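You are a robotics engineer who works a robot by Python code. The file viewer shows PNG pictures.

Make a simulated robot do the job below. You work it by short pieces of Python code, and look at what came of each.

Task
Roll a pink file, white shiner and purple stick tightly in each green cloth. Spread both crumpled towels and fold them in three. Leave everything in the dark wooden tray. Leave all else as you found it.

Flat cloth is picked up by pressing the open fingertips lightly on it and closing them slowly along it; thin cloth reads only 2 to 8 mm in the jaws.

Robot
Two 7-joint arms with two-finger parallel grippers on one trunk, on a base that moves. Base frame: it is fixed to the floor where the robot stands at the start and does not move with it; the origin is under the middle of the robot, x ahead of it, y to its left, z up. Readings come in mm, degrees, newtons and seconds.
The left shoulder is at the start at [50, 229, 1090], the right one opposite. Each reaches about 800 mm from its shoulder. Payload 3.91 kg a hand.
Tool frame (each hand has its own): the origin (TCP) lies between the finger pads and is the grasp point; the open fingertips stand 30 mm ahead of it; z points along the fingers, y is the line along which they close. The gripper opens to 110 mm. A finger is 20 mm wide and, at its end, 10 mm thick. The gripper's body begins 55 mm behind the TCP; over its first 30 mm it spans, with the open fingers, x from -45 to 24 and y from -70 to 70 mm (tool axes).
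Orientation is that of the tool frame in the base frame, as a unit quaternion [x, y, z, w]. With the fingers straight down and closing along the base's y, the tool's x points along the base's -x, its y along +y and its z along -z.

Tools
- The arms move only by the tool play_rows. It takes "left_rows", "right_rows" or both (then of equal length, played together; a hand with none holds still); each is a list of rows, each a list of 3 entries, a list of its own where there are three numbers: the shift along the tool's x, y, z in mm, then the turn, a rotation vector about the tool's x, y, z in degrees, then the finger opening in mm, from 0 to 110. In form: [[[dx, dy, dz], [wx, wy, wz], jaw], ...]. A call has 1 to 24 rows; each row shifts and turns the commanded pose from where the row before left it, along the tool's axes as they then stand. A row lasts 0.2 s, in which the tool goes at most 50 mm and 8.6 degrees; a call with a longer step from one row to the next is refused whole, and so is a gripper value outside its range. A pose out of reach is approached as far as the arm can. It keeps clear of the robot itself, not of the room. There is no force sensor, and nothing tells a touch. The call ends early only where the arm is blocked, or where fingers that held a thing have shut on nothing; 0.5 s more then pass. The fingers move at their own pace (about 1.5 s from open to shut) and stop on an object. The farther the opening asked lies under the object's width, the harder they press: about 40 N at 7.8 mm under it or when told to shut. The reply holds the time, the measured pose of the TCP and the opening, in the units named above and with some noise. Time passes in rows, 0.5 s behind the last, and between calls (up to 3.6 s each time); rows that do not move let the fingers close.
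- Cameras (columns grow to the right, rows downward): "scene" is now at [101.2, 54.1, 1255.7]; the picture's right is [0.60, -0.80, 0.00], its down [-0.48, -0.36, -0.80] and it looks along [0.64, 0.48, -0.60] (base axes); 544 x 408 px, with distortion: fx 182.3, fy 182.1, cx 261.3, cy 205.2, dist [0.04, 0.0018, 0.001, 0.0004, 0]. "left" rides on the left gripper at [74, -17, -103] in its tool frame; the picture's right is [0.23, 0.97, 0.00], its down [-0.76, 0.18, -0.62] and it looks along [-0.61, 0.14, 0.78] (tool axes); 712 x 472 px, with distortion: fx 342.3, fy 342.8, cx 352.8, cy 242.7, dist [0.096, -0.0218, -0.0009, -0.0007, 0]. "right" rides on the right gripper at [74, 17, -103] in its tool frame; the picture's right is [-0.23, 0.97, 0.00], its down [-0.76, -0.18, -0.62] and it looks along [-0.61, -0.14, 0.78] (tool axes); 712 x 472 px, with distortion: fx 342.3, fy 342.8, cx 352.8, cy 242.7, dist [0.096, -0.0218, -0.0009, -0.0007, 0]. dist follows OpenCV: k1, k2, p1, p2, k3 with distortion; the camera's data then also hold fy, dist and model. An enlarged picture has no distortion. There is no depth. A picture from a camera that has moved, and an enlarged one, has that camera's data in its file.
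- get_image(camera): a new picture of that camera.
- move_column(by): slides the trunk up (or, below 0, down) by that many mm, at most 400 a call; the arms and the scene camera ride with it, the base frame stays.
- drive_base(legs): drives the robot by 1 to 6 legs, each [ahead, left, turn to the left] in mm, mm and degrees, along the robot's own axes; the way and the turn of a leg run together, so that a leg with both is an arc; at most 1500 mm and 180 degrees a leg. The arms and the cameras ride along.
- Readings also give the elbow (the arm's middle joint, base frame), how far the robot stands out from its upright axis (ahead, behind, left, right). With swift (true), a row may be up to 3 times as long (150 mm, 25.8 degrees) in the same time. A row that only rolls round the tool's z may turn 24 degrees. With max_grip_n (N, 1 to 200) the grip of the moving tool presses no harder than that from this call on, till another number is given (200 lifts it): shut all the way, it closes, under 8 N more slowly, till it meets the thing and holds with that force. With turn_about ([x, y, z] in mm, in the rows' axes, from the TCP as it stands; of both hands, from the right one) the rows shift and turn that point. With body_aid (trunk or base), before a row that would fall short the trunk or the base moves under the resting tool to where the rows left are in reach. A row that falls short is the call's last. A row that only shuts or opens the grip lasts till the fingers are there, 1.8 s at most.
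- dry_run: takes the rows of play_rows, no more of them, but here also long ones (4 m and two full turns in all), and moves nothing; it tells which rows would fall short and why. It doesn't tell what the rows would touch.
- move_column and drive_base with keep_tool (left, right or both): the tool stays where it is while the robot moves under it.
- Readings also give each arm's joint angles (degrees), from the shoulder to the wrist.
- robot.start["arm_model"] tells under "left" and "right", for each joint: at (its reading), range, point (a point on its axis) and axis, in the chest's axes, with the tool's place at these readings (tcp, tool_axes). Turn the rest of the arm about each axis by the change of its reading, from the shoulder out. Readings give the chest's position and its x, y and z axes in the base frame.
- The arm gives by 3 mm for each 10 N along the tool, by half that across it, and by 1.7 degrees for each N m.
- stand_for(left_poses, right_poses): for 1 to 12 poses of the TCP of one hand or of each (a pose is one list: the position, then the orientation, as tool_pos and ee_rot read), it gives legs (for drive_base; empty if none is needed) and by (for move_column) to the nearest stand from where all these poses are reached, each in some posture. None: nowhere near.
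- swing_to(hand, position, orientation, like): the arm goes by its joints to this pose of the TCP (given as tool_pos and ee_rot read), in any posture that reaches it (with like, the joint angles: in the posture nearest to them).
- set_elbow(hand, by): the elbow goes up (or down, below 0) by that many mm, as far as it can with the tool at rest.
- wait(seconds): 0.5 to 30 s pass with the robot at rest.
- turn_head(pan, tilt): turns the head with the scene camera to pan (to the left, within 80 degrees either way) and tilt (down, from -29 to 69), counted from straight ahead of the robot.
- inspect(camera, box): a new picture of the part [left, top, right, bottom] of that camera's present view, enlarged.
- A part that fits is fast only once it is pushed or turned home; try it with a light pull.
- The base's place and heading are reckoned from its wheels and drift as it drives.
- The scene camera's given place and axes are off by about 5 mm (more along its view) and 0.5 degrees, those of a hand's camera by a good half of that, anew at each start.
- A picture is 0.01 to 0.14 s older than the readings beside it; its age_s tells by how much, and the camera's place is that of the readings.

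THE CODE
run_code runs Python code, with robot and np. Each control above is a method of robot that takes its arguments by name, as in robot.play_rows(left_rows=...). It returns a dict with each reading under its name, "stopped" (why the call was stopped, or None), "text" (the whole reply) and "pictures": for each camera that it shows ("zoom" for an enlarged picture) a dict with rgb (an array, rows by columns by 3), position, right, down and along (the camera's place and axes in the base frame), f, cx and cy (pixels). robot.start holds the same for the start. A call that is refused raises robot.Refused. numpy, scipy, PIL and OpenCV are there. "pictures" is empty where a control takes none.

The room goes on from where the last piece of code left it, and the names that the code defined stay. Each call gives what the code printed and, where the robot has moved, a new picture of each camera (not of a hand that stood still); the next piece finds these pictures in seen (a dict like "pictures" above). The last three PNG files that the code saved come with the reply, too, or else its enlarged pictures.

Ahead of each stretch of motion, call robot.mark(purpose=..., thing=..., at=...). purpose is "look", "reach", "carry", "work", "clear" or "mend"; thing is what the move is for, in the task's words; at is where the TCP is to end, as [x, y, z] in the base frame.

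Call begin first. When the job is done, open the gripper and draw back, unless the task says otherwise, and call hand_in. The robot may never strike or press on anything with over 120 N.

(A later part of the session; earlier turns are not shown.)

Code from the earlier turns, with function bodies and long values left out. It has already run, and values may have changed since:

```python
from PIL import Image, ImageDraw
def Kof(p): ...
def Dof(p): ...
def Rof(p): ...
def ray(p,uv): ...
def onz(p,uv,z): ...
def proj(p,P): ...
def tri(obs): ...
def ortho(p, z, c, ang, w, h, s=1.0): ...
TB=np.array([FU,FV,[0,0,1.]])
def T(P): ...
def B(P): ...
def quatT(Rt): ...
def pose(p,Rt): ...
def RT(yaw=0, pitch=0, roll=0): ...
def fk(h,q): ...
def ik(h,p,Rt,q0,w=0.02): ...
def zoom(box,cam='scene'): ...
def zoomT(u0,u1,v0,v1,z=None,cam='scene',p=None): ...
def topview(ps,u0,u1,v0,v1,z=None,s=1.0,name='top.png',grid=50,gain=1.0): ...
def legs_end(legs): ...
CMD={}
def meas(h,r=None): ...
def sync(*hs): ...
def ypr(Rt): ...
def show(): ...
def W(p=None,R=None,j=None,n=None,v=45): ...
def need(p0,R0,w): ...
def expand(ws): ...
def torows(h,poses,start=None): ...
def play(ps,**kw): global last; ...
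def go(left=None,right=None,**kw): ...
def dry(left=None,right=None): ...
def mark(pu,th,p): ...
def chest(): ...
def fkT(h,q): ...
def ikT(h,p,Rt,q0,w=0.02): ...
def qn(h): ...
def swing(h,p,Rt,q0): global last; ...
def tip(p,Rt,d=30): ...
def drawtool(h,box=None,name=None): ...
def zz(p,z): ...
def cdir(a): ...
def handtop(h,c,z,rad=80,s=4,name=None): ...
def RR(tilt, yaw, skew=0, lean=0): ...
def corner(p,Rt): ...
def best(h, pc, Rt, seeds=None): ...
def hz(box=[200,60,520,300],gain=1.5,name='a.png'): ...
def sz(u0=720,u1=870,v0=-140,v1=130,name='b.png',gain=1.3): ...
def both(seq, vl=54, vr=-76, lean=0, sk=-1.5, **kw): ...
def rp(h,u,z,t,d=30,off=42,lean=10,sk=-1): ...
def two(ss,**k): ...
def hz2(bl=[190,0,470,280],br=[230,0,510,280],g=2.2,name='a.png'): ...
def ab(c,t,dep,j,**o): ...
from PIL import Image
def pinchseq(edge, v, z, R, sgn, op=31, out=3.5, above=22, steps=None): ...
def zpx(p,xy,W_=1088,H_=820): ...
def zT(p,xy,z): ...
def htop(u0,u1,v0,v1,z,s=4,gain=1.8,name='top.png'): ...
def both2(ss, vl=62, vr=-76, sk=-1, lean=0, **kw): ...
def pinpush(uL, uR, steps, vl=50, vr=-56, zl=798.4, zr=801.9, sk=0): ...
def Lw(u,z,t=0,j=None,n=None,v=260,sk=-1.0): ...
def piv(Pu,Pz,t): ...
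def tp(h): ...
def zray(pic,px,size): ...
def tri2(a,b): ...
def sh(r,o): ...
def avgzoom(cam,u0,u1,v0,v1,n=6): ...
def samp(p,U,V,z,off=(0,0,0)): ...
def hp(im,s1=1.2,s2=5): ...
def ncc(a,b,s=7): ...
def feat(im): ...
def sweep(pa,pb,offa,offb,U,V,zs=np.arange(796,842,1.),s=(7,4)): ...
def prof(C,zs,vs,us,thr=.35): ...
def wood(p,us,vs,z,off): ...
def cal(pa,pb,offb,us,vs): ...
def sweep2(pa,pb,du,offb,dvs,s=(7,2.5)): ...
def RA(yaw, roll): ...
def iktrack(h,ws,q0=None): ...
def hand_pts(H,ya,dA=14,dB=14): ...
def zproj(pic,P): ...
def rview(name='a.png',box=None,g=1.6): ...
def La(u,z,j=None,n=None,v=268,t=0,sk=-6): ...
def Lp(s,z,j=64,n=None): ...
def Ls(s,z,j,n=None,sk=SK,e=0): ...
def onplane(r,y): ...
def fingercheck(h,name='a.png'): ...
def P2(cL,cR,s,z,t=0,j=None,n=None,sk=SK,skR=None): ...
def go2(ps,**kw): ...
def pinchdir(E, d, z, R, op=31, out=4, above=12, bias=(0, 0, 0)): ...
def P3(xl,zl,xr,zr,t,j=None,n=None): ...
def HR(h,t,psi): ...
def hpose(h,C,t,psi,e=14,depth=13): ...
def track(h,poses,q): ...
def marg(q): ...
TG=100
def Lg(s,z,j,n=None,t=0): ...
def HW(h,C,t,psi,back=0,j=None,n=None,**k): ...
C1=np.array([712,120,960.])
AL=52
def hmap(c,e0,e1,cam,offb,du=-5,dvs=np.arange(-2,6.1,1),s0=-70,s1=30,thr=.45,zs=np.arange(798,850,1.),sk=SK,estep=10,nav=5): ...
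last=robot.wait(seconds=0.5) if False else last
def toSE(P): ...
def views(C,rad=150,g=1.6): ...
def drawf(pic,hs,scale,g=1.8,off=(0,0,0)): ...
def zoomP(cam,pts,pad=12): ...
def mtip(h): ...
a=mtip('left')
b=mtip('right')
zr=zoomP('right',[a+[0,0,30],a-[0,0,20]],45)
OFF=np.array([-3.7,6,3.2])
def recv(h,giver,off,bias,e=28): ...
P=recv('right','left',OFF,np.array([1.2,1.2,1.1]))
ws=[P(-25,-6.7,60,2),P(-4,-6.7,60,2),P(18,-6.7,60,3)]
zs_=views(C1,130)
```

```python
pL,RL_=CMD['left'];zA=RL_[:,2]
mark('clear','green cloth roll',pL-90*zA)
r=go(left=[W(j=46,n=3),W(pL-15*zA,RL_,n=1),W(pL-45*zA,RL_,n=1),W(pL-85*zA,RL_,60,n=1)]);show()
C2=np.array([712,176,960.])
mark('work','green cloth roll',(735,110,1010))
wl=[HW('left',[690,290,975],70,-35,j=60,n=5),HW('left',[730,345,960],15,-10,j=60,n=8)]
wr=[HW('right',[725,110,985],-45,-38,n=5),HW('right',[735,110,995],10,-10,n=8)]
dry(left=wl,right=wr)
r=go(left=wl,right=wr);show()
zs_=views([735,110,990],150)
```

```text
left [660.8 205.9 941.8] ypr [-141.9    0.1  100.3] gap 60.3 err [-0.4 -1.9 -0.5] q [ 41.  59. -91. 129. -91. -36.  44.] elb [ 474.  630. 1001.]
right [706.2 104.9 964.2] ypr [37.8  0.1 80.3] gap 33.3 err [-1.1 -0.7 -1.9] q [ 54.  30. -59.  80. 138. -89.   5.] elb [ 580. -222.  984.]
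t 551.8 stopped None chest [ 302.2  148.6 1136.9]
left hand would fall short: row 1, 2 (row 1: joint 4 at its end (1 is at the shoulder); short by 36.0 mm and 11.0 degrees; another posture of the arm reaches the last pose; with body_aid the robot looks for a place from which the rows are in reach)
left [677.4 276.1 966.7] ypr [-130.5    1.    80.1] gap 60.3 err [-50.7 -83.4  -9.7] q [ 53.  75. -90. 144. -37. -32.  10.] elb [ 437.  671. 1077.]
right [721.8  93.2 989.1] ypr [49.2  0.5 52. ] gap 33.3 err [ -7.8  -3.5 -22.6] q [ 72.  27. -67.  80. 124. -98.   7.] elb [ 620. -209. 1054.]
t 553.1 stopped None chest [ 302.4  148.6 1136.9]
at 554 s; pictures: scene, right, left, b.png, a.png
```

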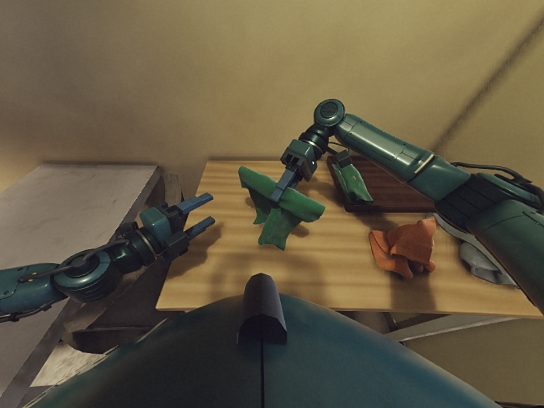

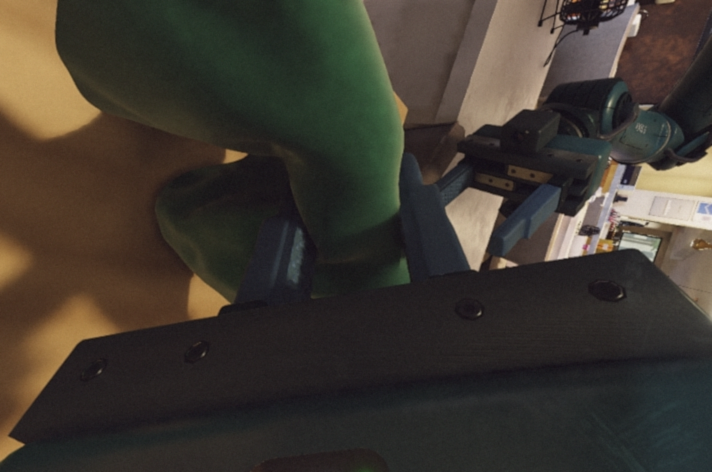

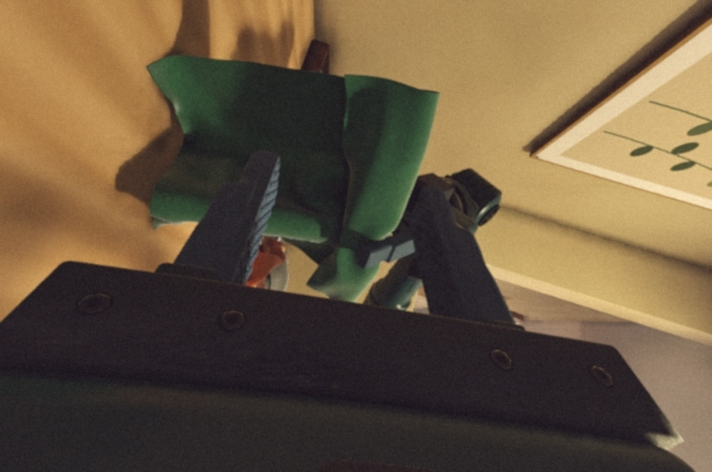

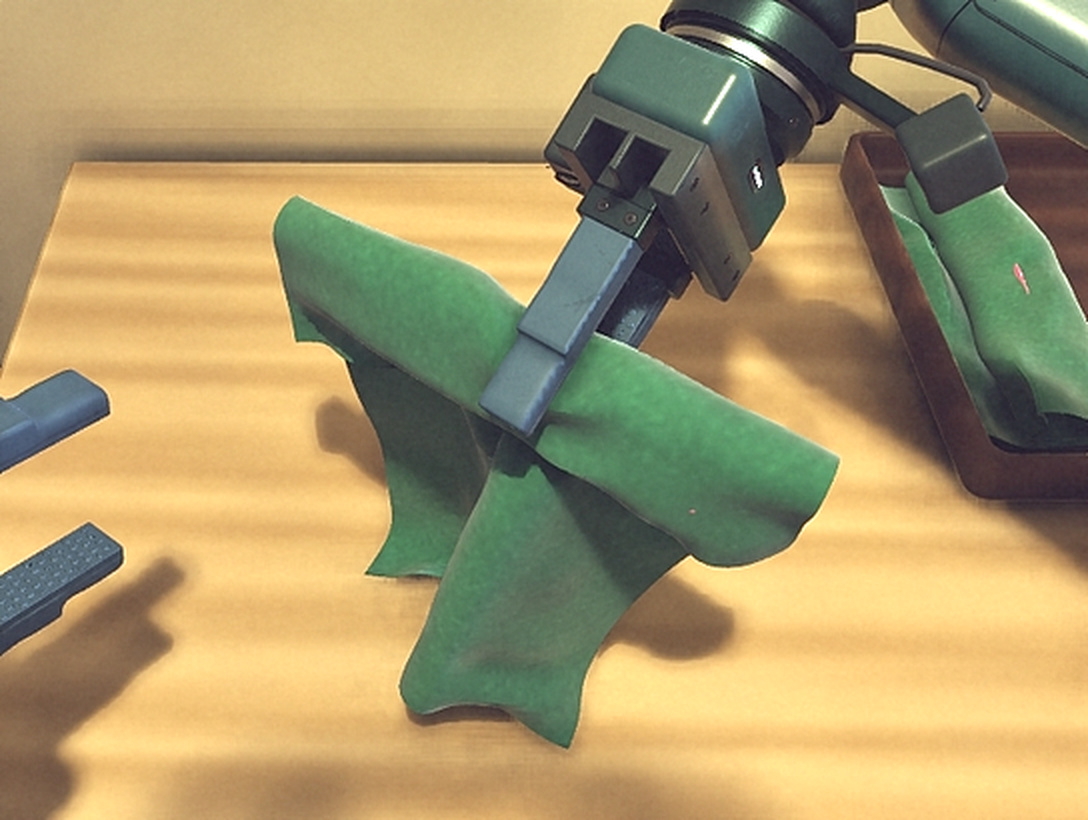

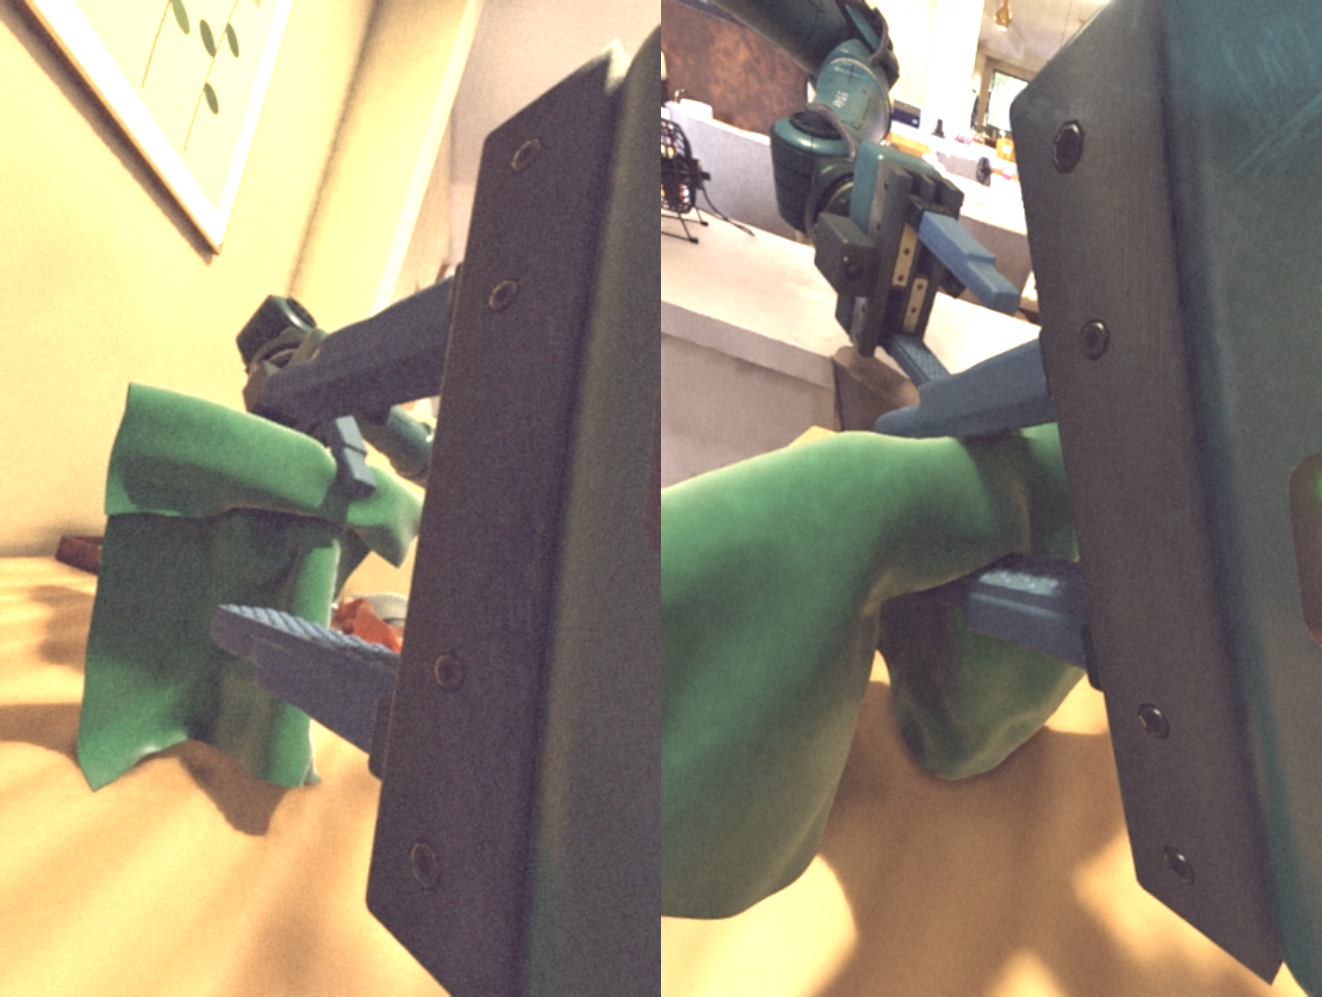

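```python
sync()
def dryok(left=None,right=None):
    ws={h:w for h,w in (('left',left),('right',right)) if w};ps=expand(ws)
    N=len(next(iter(ps.values())));idx=sorted(set(np.linspace(0,N-1,min(N,24)).round().astype(int)))
    t=robot.dry_run(**{h+'_rows':torows(h,[ps[h][i] for i in idx]) for h in ps})['text']
    if 'every row is in reach' not in t: print('DRY:',t);return False
    return True
def sgo(left=None,right=None,**kw):
    if not dryok(left,right): raise RuntimeError('not in reach')
    r=go(left=left,right=right,**kw)
    for h in('left','right'):
        if np.linalg.norm(meas(h)[0]-CMD[h][0])>12: print('OFF',h,last['text'][:300])
    return r
wl=[HW('left',[760,290,965],50,-30,j=60,n=5),HW('left',[770,345,950],10,-10,j=60,n=6)]
wr=[HW('right',[730,105,990],-25,-28,n=5),HW('right',[735,100,995],12,-10,n=6)]
r=sgo(left=wl,right=wr);show()
zs_=views([735,100,985],150)
```

```text
left [770.2 360.2 967.5] ypr [-99.6   0.    9.8] gap 60.3 err [0.7 0.9 0.8] q [ 98.  52. -97. 110.  87. -81. -41.] elb [ 561.  608. 1164.]
right [ 728.6   87.  1012. ] ypr [ 79.9   0.3 -12.2] gap 33.0 err [-0.5  0.2  0.4] q [  91.   25.  -80.  109.   82. -100.    2.] elb [ 637. -198. 1146.]
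t 556.1 stopped None chest [ 302.3  148.6 1137.5]
at 557 s; pictures: scene, right, left, b.png, a.png
```

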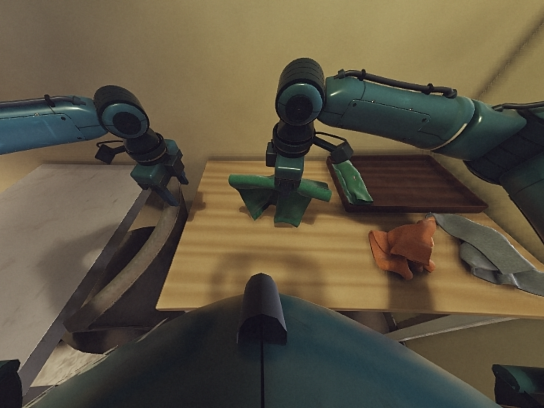

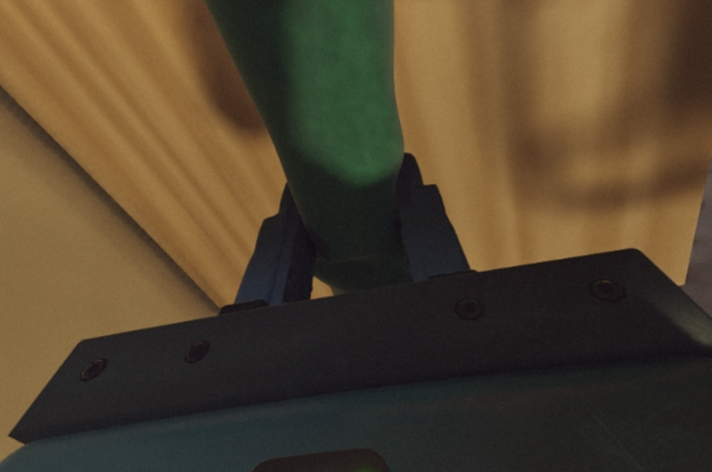

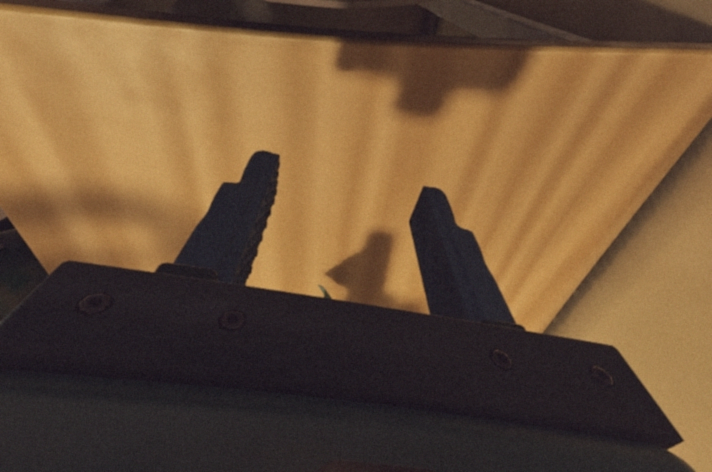

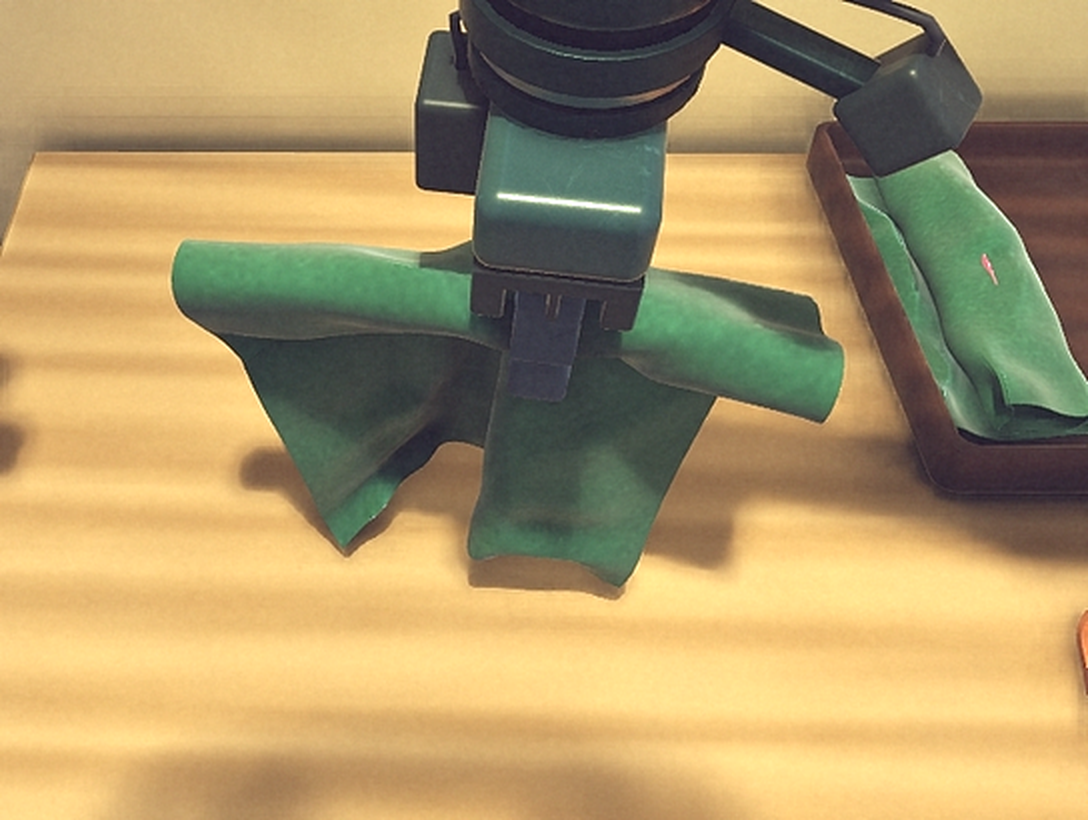

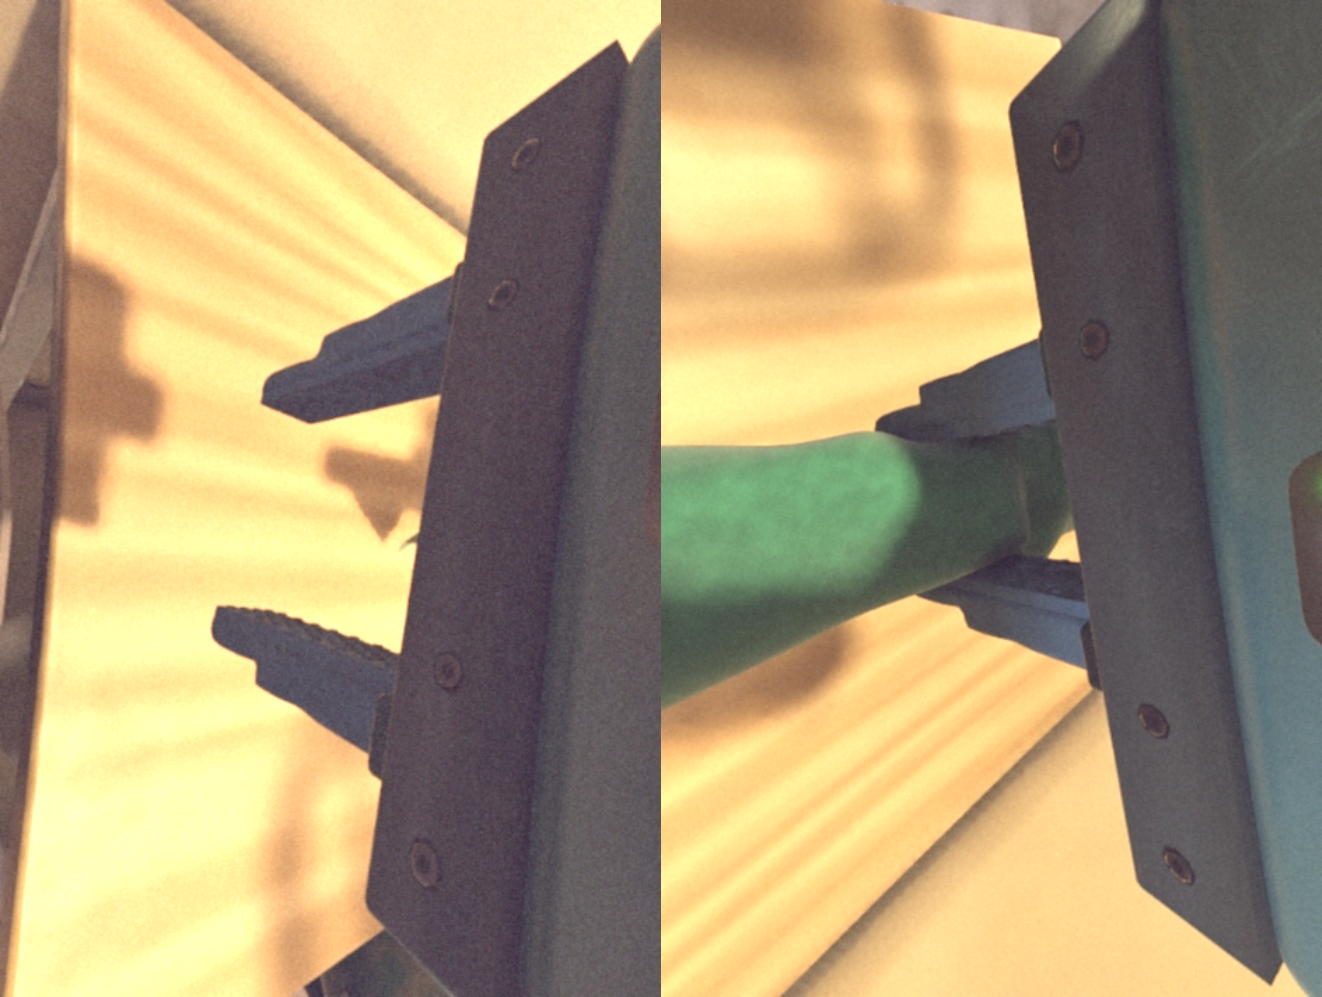

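```python
import inspect as _insp
show()
```

```text
left [770.2 360.2 967.5] ypr [-99.6   0.    9.8] gap 60.3 err [0.7 0.9 0.8] q [ 98.  52. -97. 110.  87. -81. -41.] elb [ 561.  608. 1164.]
right [ 728.6   87.  1012. ] ypr [ 79.9   0.3 -12.2] gap 33.0 err [-0.5  0.2  0.4] q [  91.   25.  -80.  109.   82. -100.    2.] elb [ 637. -198. 1146.]
t 556.1 stopped None chest [ 302.3  148.6 1137.5]
at 557 s; pictures: none, as the robot has not moved
```

```python
z=views([735,100,930],200)
p=robot.get_image(camera='scene')['pictures']['scene']
Image.fromarray(p['rgb']).resize((1088,816),Image.LANCZOS).save('c.png')
```

```text
at 557 s; pictures: b.png, a.png, c.png
```

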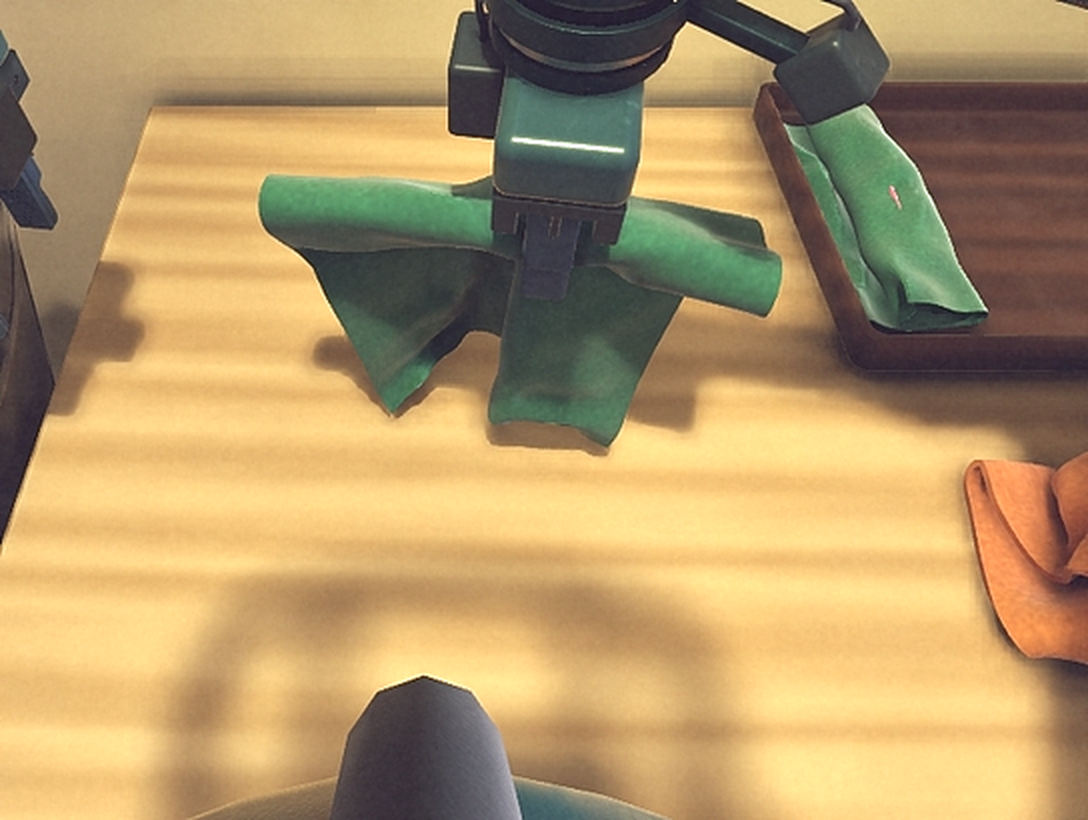

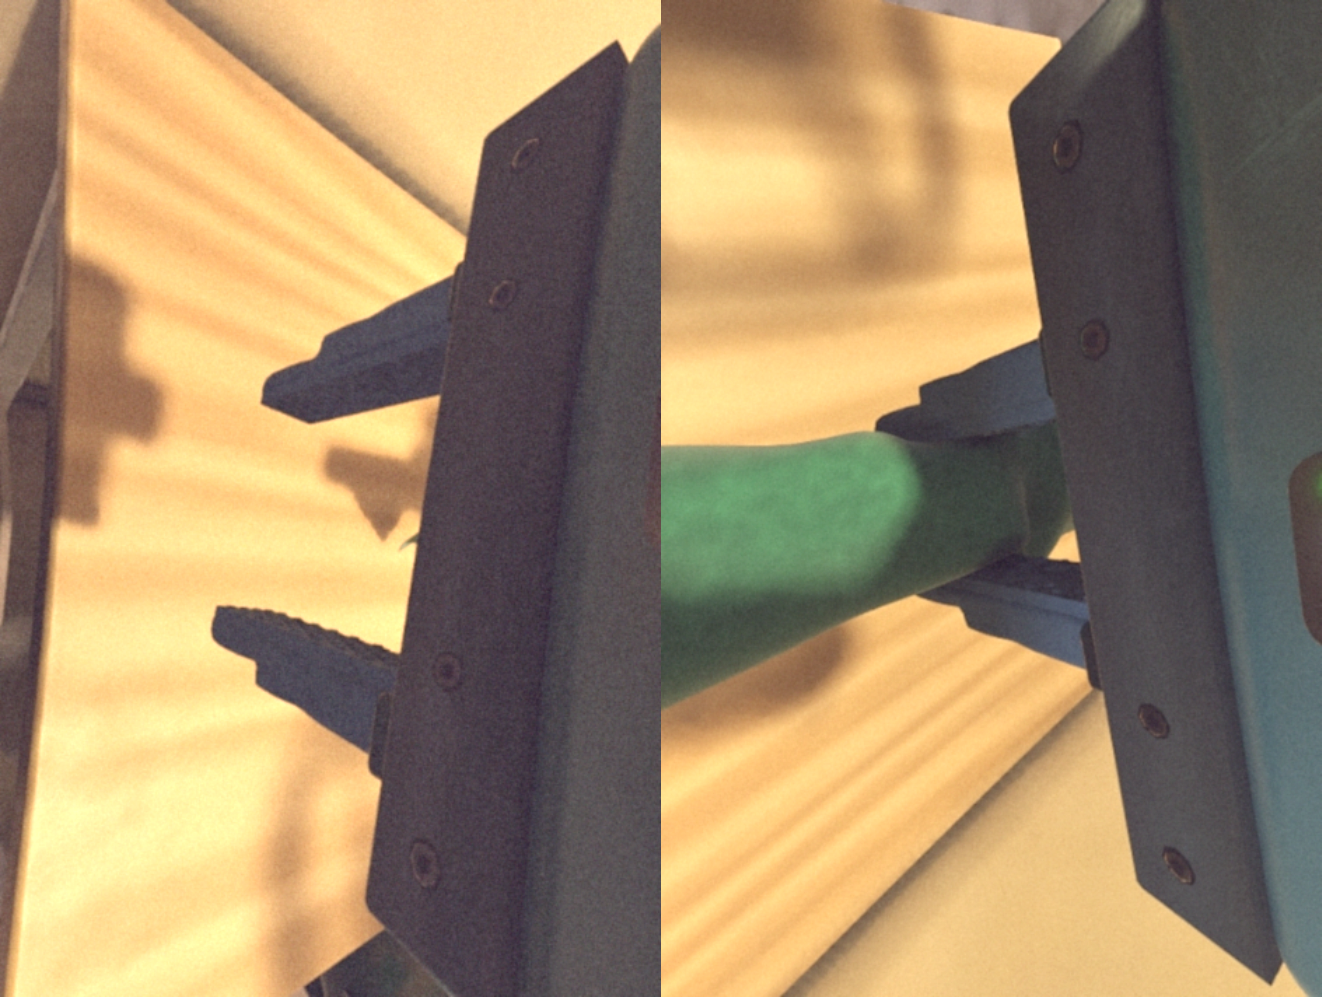

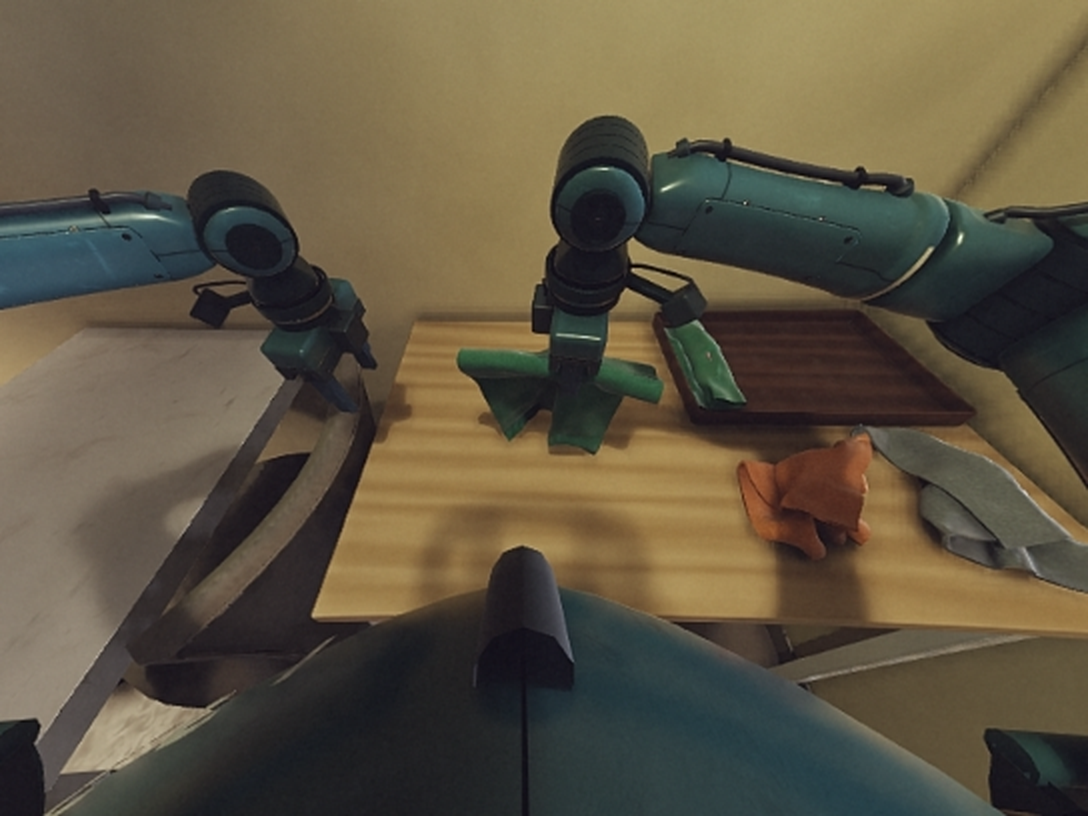

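```python
print(C1,TG,AL,OFF)
C2=np.array([712,176,960.])
wr=[HW('right',[730,125,985],45,18),HW('right',[720,155,970],80,32),HW('right',C2,100,52)]
wl=[HW('left',[790,360,975],-25,15,j=60),HW('left',C2,-60,40,back=150,j=60),HW('left',C2,-80,52,back=105,j=60)]
iktrack('right',wr);iktrack('left',wl)
print(dryok(wl,wr))
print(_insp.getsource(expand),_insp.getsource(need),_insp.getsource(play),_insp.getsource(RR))
```

```text
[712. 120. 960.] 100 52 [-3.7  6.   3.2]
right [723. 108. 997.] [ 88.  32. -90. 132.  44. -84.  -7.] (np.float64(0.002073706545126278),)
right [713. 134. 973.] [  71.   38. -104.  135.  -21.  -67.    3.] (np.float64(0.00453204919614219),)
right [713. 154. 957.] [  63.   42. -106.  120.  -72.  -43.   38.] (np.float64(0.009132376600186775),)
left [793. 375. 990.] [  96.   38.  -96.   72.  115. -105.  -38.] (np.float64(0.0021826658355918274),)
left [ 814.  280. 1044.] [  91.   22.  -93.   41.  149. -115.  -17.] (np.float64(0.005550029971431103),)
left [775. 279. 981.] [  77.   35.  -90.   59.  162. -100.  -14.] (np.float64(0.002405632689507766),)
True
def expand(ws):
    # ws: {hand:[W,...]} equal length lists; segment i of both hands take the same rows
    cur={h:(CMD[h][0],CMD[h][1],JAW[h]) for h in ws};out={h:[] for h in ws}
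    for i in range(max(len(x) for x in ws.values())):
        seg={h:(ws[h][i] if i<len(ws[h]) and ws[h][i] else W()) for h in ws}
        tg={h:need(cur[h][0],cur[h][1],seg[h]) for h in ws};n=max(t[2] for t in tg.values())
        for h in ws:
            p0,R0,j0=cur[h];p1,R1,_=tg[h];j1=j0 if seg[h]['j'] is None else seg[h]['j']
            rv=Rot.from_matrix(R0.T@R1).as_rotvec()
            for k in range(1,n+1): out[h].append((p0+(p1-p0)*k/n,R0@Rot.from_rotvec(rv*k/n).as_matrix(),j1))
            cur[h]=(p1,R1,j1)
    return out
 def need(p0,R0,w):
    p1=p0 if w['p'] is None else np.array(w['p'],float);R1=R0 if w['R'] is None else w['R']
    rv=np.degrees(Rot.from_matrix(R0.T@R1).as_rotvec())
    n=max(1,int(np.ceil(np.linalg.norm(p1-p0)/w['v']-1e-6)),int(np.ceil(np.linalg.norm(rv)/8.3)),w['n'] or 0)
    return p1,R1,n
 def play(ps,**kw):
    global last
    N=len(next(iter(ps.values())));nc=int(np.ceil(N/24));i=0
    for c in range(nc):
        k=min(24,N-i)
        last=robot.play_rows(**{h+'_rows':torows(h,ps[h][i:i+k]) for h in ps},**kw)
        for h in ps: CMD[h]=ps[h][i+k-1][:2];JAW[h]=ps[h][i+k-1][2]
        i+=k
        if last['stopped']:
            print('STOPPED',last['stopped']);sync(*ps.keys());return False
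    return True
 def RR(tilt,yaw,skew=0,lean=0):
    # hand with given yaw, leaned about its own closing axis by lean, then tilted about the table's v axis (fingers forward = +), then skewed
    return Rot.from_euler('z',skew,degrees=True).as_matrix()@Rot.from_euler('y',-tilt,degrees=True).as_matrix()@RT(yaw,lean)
at 557 s; pictures: scene
```

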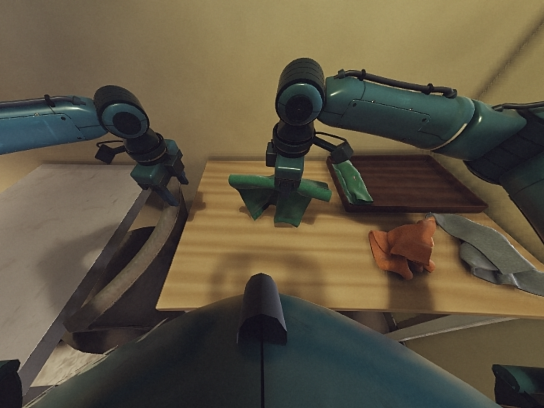

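```python
mark('work','green cloth',wr[-1]['p'])
sgo(left=wl,right=wr,max_grip_n=5);show()
z=views(C2,190)
```

```text
left [775.  279.9 981.4] ypr [-37.8   0.2 -79.8] gap 60.3 err [0.1 0.6 0.2] q [  70.   34.  -76.   59.  153. -102.   -9.] elb [ 610.  532. 1051.]
right [711.9 155.  957.7] ypr [ 142.    -0.1 -100.2] gap 33.0 err [-0.8  0.8  0.7] q [  61.   42. -103.  120.  -72.  -42.   37.] elb [ 557. -277. 1013.]
t 560.5 stopped None chest [ 302.   148.8 1136.9]
at 561 s; pictures: scene, right, left, b.png, a.png
```

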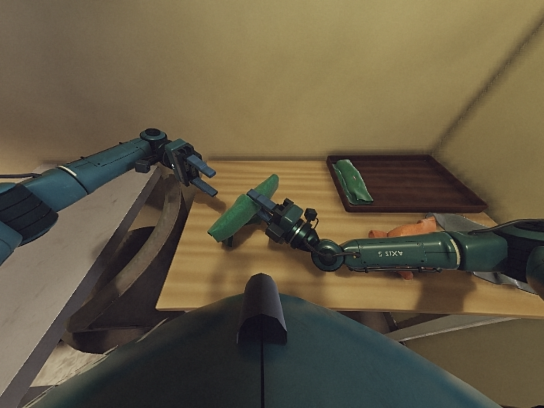

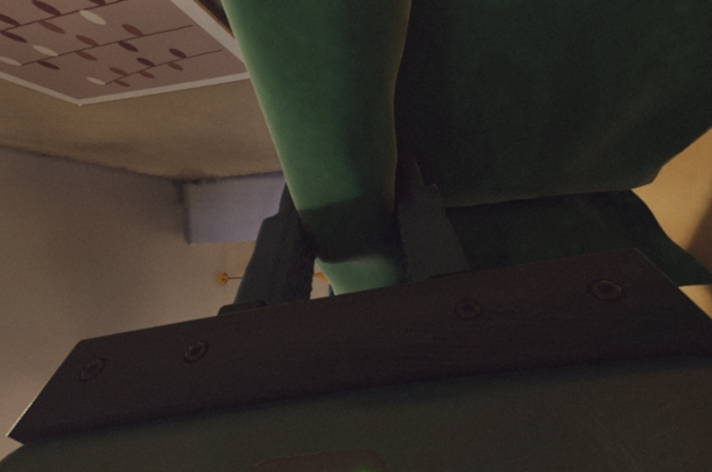

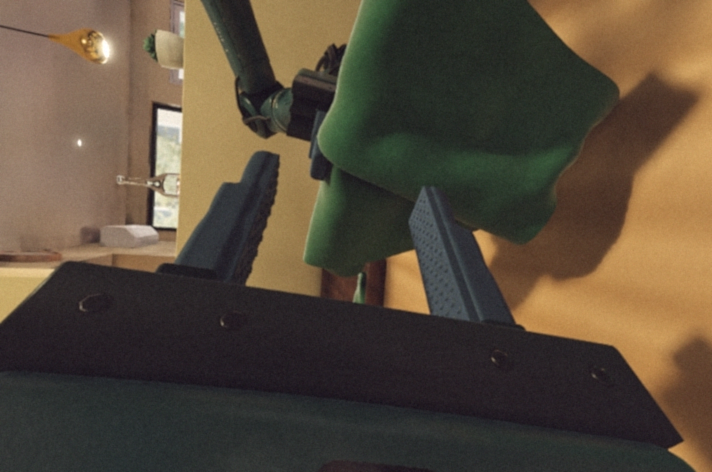

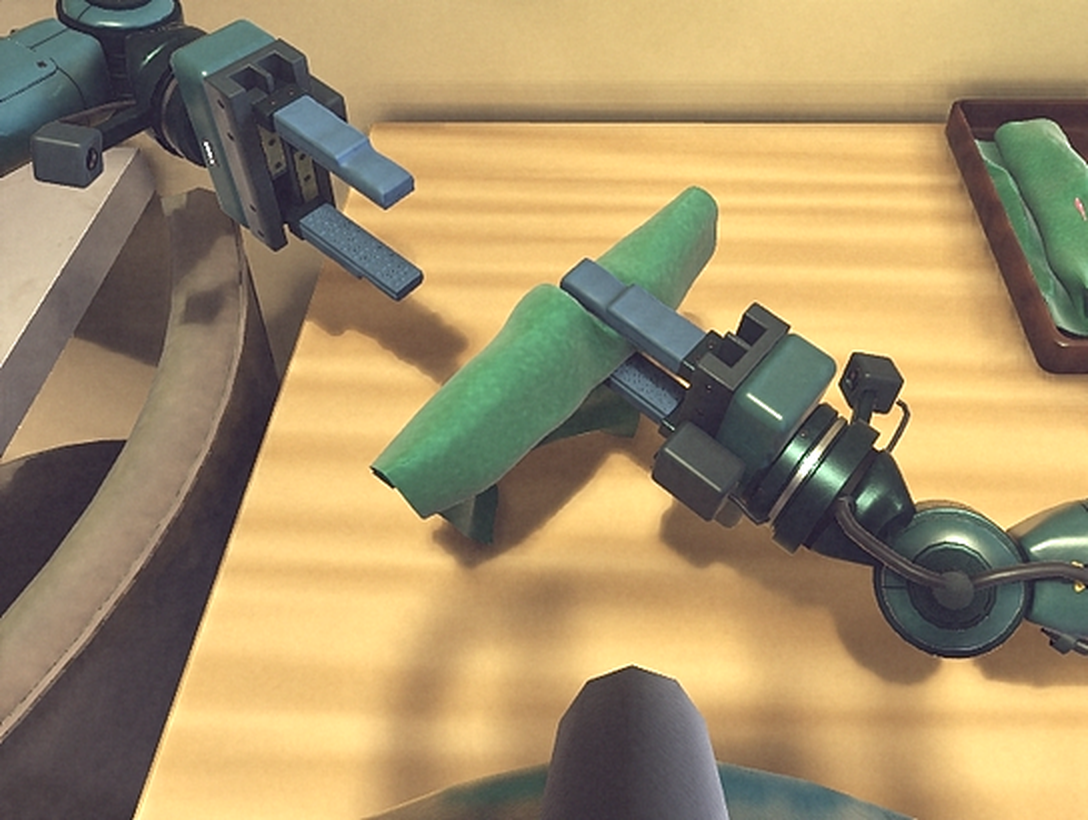

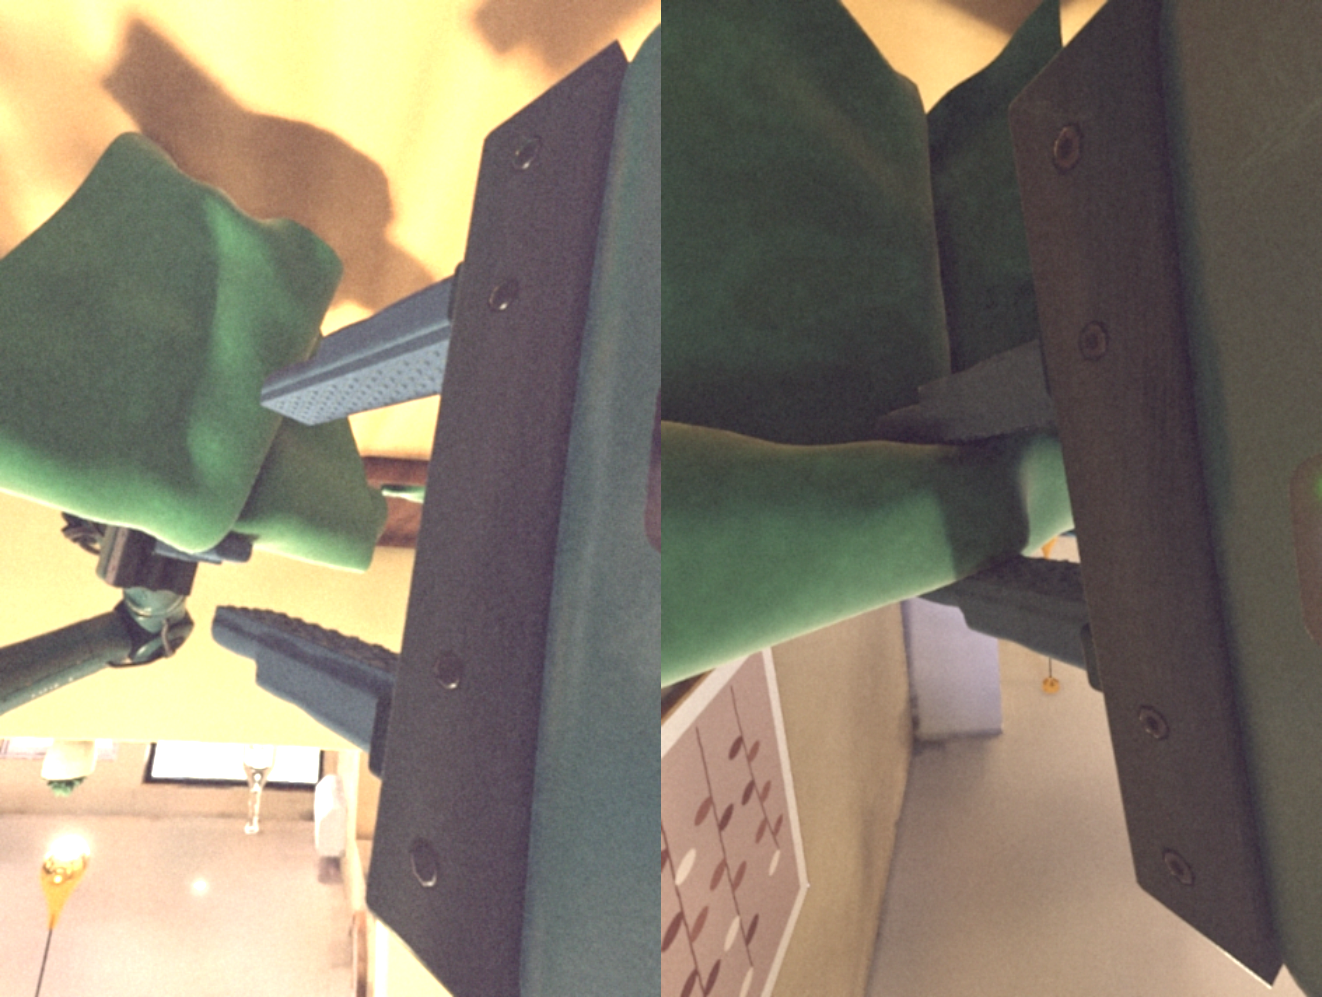

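```python
def gam(z,g=1.8,ga=0.8,size=None,rot=0):
    a=(255*np.clip(z['rgb']/255.*g,0,1)**ga).astype('u1');a=np.rot90(a,rot);im=Image.fromarray(np.ascontiguousarray(a))
    return im.resize(size,Image.LANCZOS) if size else im
z1=zoom([200,165,290,255],'scene');gam(z1,1.6).resize((1000,1000*z1['rgb'].shape[0]//z1['rgb'].shape[1]),Image.LANCZOS).save('a.png')
z2=zoom([270,0,650,300],'left');gam(z2,2.2,rot=-1).resize((800,1000),Image.LANCZOS).save('b.png')
z3=zoom([200,0,712,320],'right');gam(z3,4,rot=-1).resize((700,1100),Image.LANCZOS).save('c.png')
```

```text
at 561 s; pictures: a.png, b.png, c.png
```

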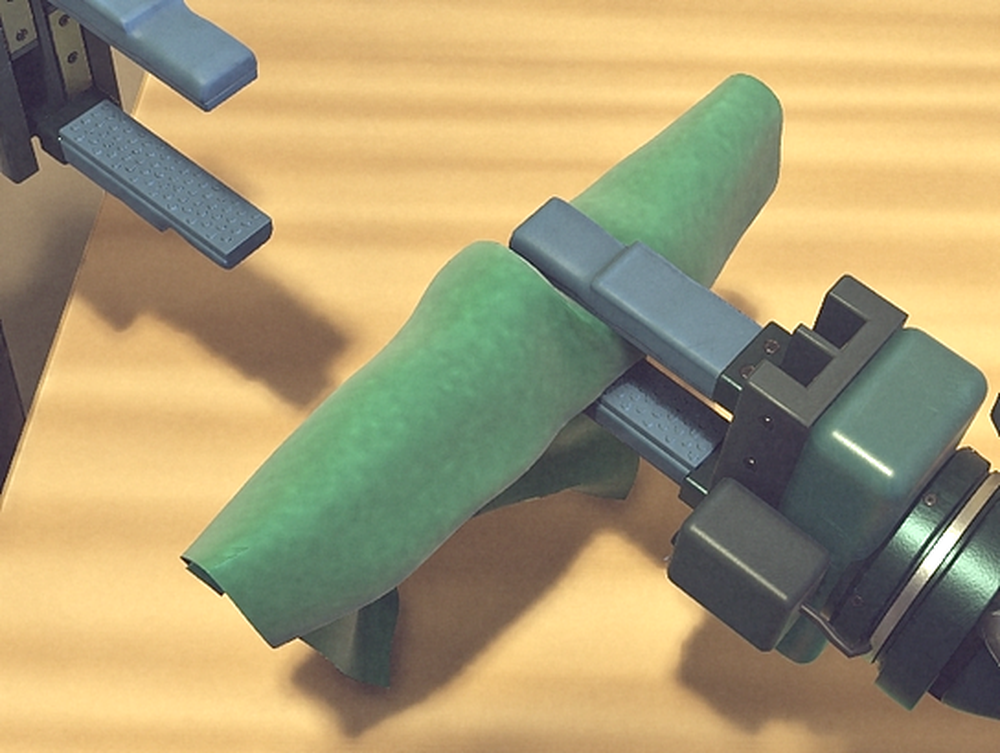

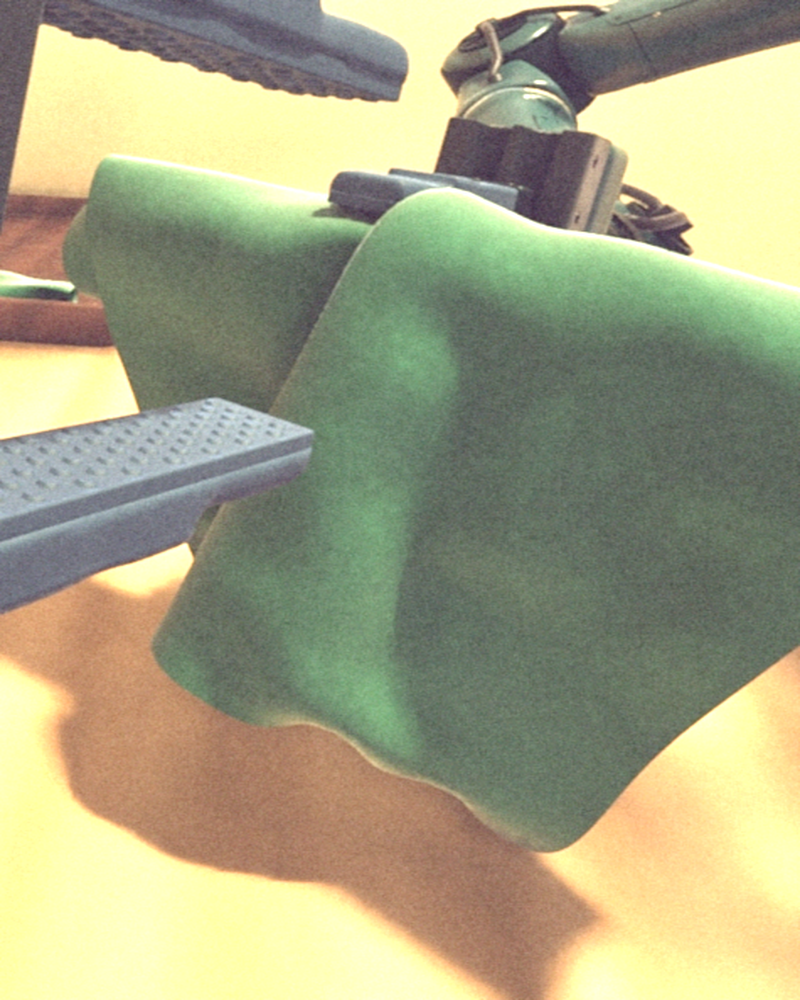

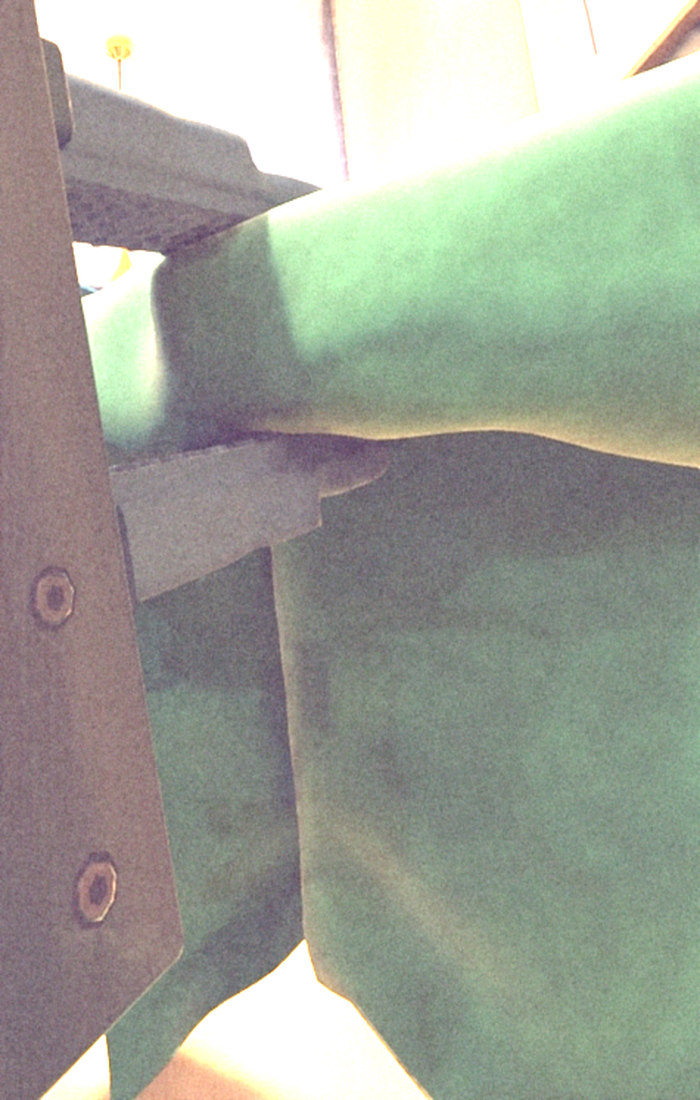

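```python
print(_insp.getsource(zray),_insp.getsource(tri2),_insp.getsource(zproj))
print(z1['rgb'].shape,z2['rgb'].shape,z3['rgb'].shape)
ps=np.radians(52);ea=np.array([-np.sin(ps),np.cos(ps),0]);ed=np.array([np.cos(ps),np.sin(ps),0]);ez=np.array([0,0,1.])
def BF(a,d,z): return C2+a*ea+d*ed+z*ez
def toBF(p): q=np.array(p)-C2;return np.array([q@ea,q@ed,q[2]])
def unrot(px,size,z):  # pixel in an image turned with rot=-1 and resized -> pixel in zoom
    H_,W_=z['rgb'].shape[:2];x,y=px[0]*H_/size[0],px[1]*W_/size[1];return (y,H_-x)
def rayz(z,px):
    d=np.array(z['right'])*(px[0]-z['cx'])/z['f']+np.array(z['down'])*(px[1]-z['cy'])/z['f']+np.array(z['along']);return T(z['position']),TB@(d/np.linalg.norm(d))
def trir(*rs):
    A=sum(np.eye(3)-np.outer(d,d) for o,d in rs);b=sum((np.eye(3)-np.outer(d,d))@o for o,d in rs);p=np.linalg.solve(A,b)
    return p,[round(float(np.linalg.norm(np.cross(p-o,d))),1) for o,d in rs]
s1=z1['rgb'].shape[1]/1000
S=lambda x,y:rayz(z1,(x*s1,y*s1));L=lambda x,y:rayz(z2,unrot((x,y),(800,1000),z2));Rr=lambda x,y:rayz(z3,unrot((x,y),(700,1100),z3))
for nm,rs in dict(corner=(S(388,686),L(555,850)),inner=(S(628,498),Rr(320,985)),top=(S(480,250),L(435,200)),rtip=(S(533,222),L(365,185)),rend=(S(735,78),L(105,160)),ridgebot=(L(155,655),Rr(303,940))).items():
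    p,e=trir(*rs);print(nm,toBF(p).round(),e)
print(toBF(mtip('right')),toBF(mtip('left')))
```

```text
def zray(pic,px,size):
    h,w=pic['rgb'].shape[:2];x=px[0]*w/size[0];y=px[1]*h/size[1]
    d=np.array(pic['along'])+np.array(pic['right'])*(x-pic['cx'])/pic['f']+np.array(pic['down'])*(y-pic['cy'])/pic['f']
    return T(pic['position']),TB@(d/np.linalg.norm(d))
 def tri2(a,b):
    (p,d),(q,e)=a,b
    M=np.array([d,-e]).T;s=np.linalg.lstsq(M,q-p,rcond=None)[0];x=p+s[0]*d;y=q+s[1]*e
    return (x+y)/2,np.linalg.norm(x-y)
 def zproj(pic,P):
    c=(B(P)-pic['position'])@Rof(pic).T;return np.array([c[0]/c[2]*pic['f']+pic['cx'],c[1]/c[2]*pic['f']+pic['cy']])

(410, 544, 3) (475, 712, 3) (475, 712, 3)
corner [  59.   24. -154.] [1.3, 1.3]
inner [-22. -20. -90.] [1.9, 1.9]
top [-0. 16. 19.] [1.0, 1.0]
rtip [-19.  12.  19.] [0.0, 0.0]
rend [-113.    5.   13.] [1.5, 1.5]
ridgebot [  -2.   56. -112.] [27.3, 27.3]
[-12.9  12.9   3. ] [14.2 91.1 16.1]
at 561 s; pictures: none, as the robot has not moved
```

```python
RL=HR('left',-80,52)
def LB(a,d,z,j=None,n=None,R=RL): return W(tip(BF(a,d,z),R),R,j,n=n)
wl=[LB(-15,75,-35,30,2),LB(-38,45,-66,30,2),LB(-38,8,-70,30,2),LB(20,5,-70,30,3),LB(85,5,-70,30,3),LB(95,55,-55,30,2)]
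iktrack('left',wl)
mark('work','green cloth',wl[-2]['p'])
sgo(left=wl);show()
z=views(C2,190)
```

```text
left [788. 249. 930.] [  68.   25.  -78.   47.  150. -103.  -15.] (np.float64(0.003206556018849815),)
left [788. 211. 899.] [  66.   19.  -79.   41.  149. -101.  -18.] (np.float64(0.0018331294247317278),)
left [765. 182. 895.] [ 64.  21. -79.  51. 148. -94. -15.] (np.float64(0.002333117112922539),)
left [718. 216. 895.] [ 60.  33. -79.  70. 149. -88. -13.] (np.float64(0.0018900736757511073),)
left [666. 256. 895.] [ 56.  45. -79.  85. 149. -84. -14.] (np.float64(0.0012840876918748338),)
left [689. 301. 910.] [ 59.  47. -78.  79. 150. -92. -15.] (np.float64(0.0011620686808363374),)
left [688.9 301.8 910.4] ypr [-37.6  -0.2 -79.8] gap 30.9 err [-0.3  0.7  0.2] q [ 52.  46. -67.  80. 145. -94. -11.] elb [ 541.  587. 1004.]
right [711.8 154.6 957.4] ypr [ 141.9   -0.2 -100.2] gap 33.0 err [-0.9  0.4  0.4] q [  61.   42. -103.  120.  -72.  -42.   37.] elb [ 557. -277. 1013.]
t 564.6 stopped None chest [ 302.1  148.7 1136.8]
at 565 s; pictures: scene, left, b.png, a.png
```

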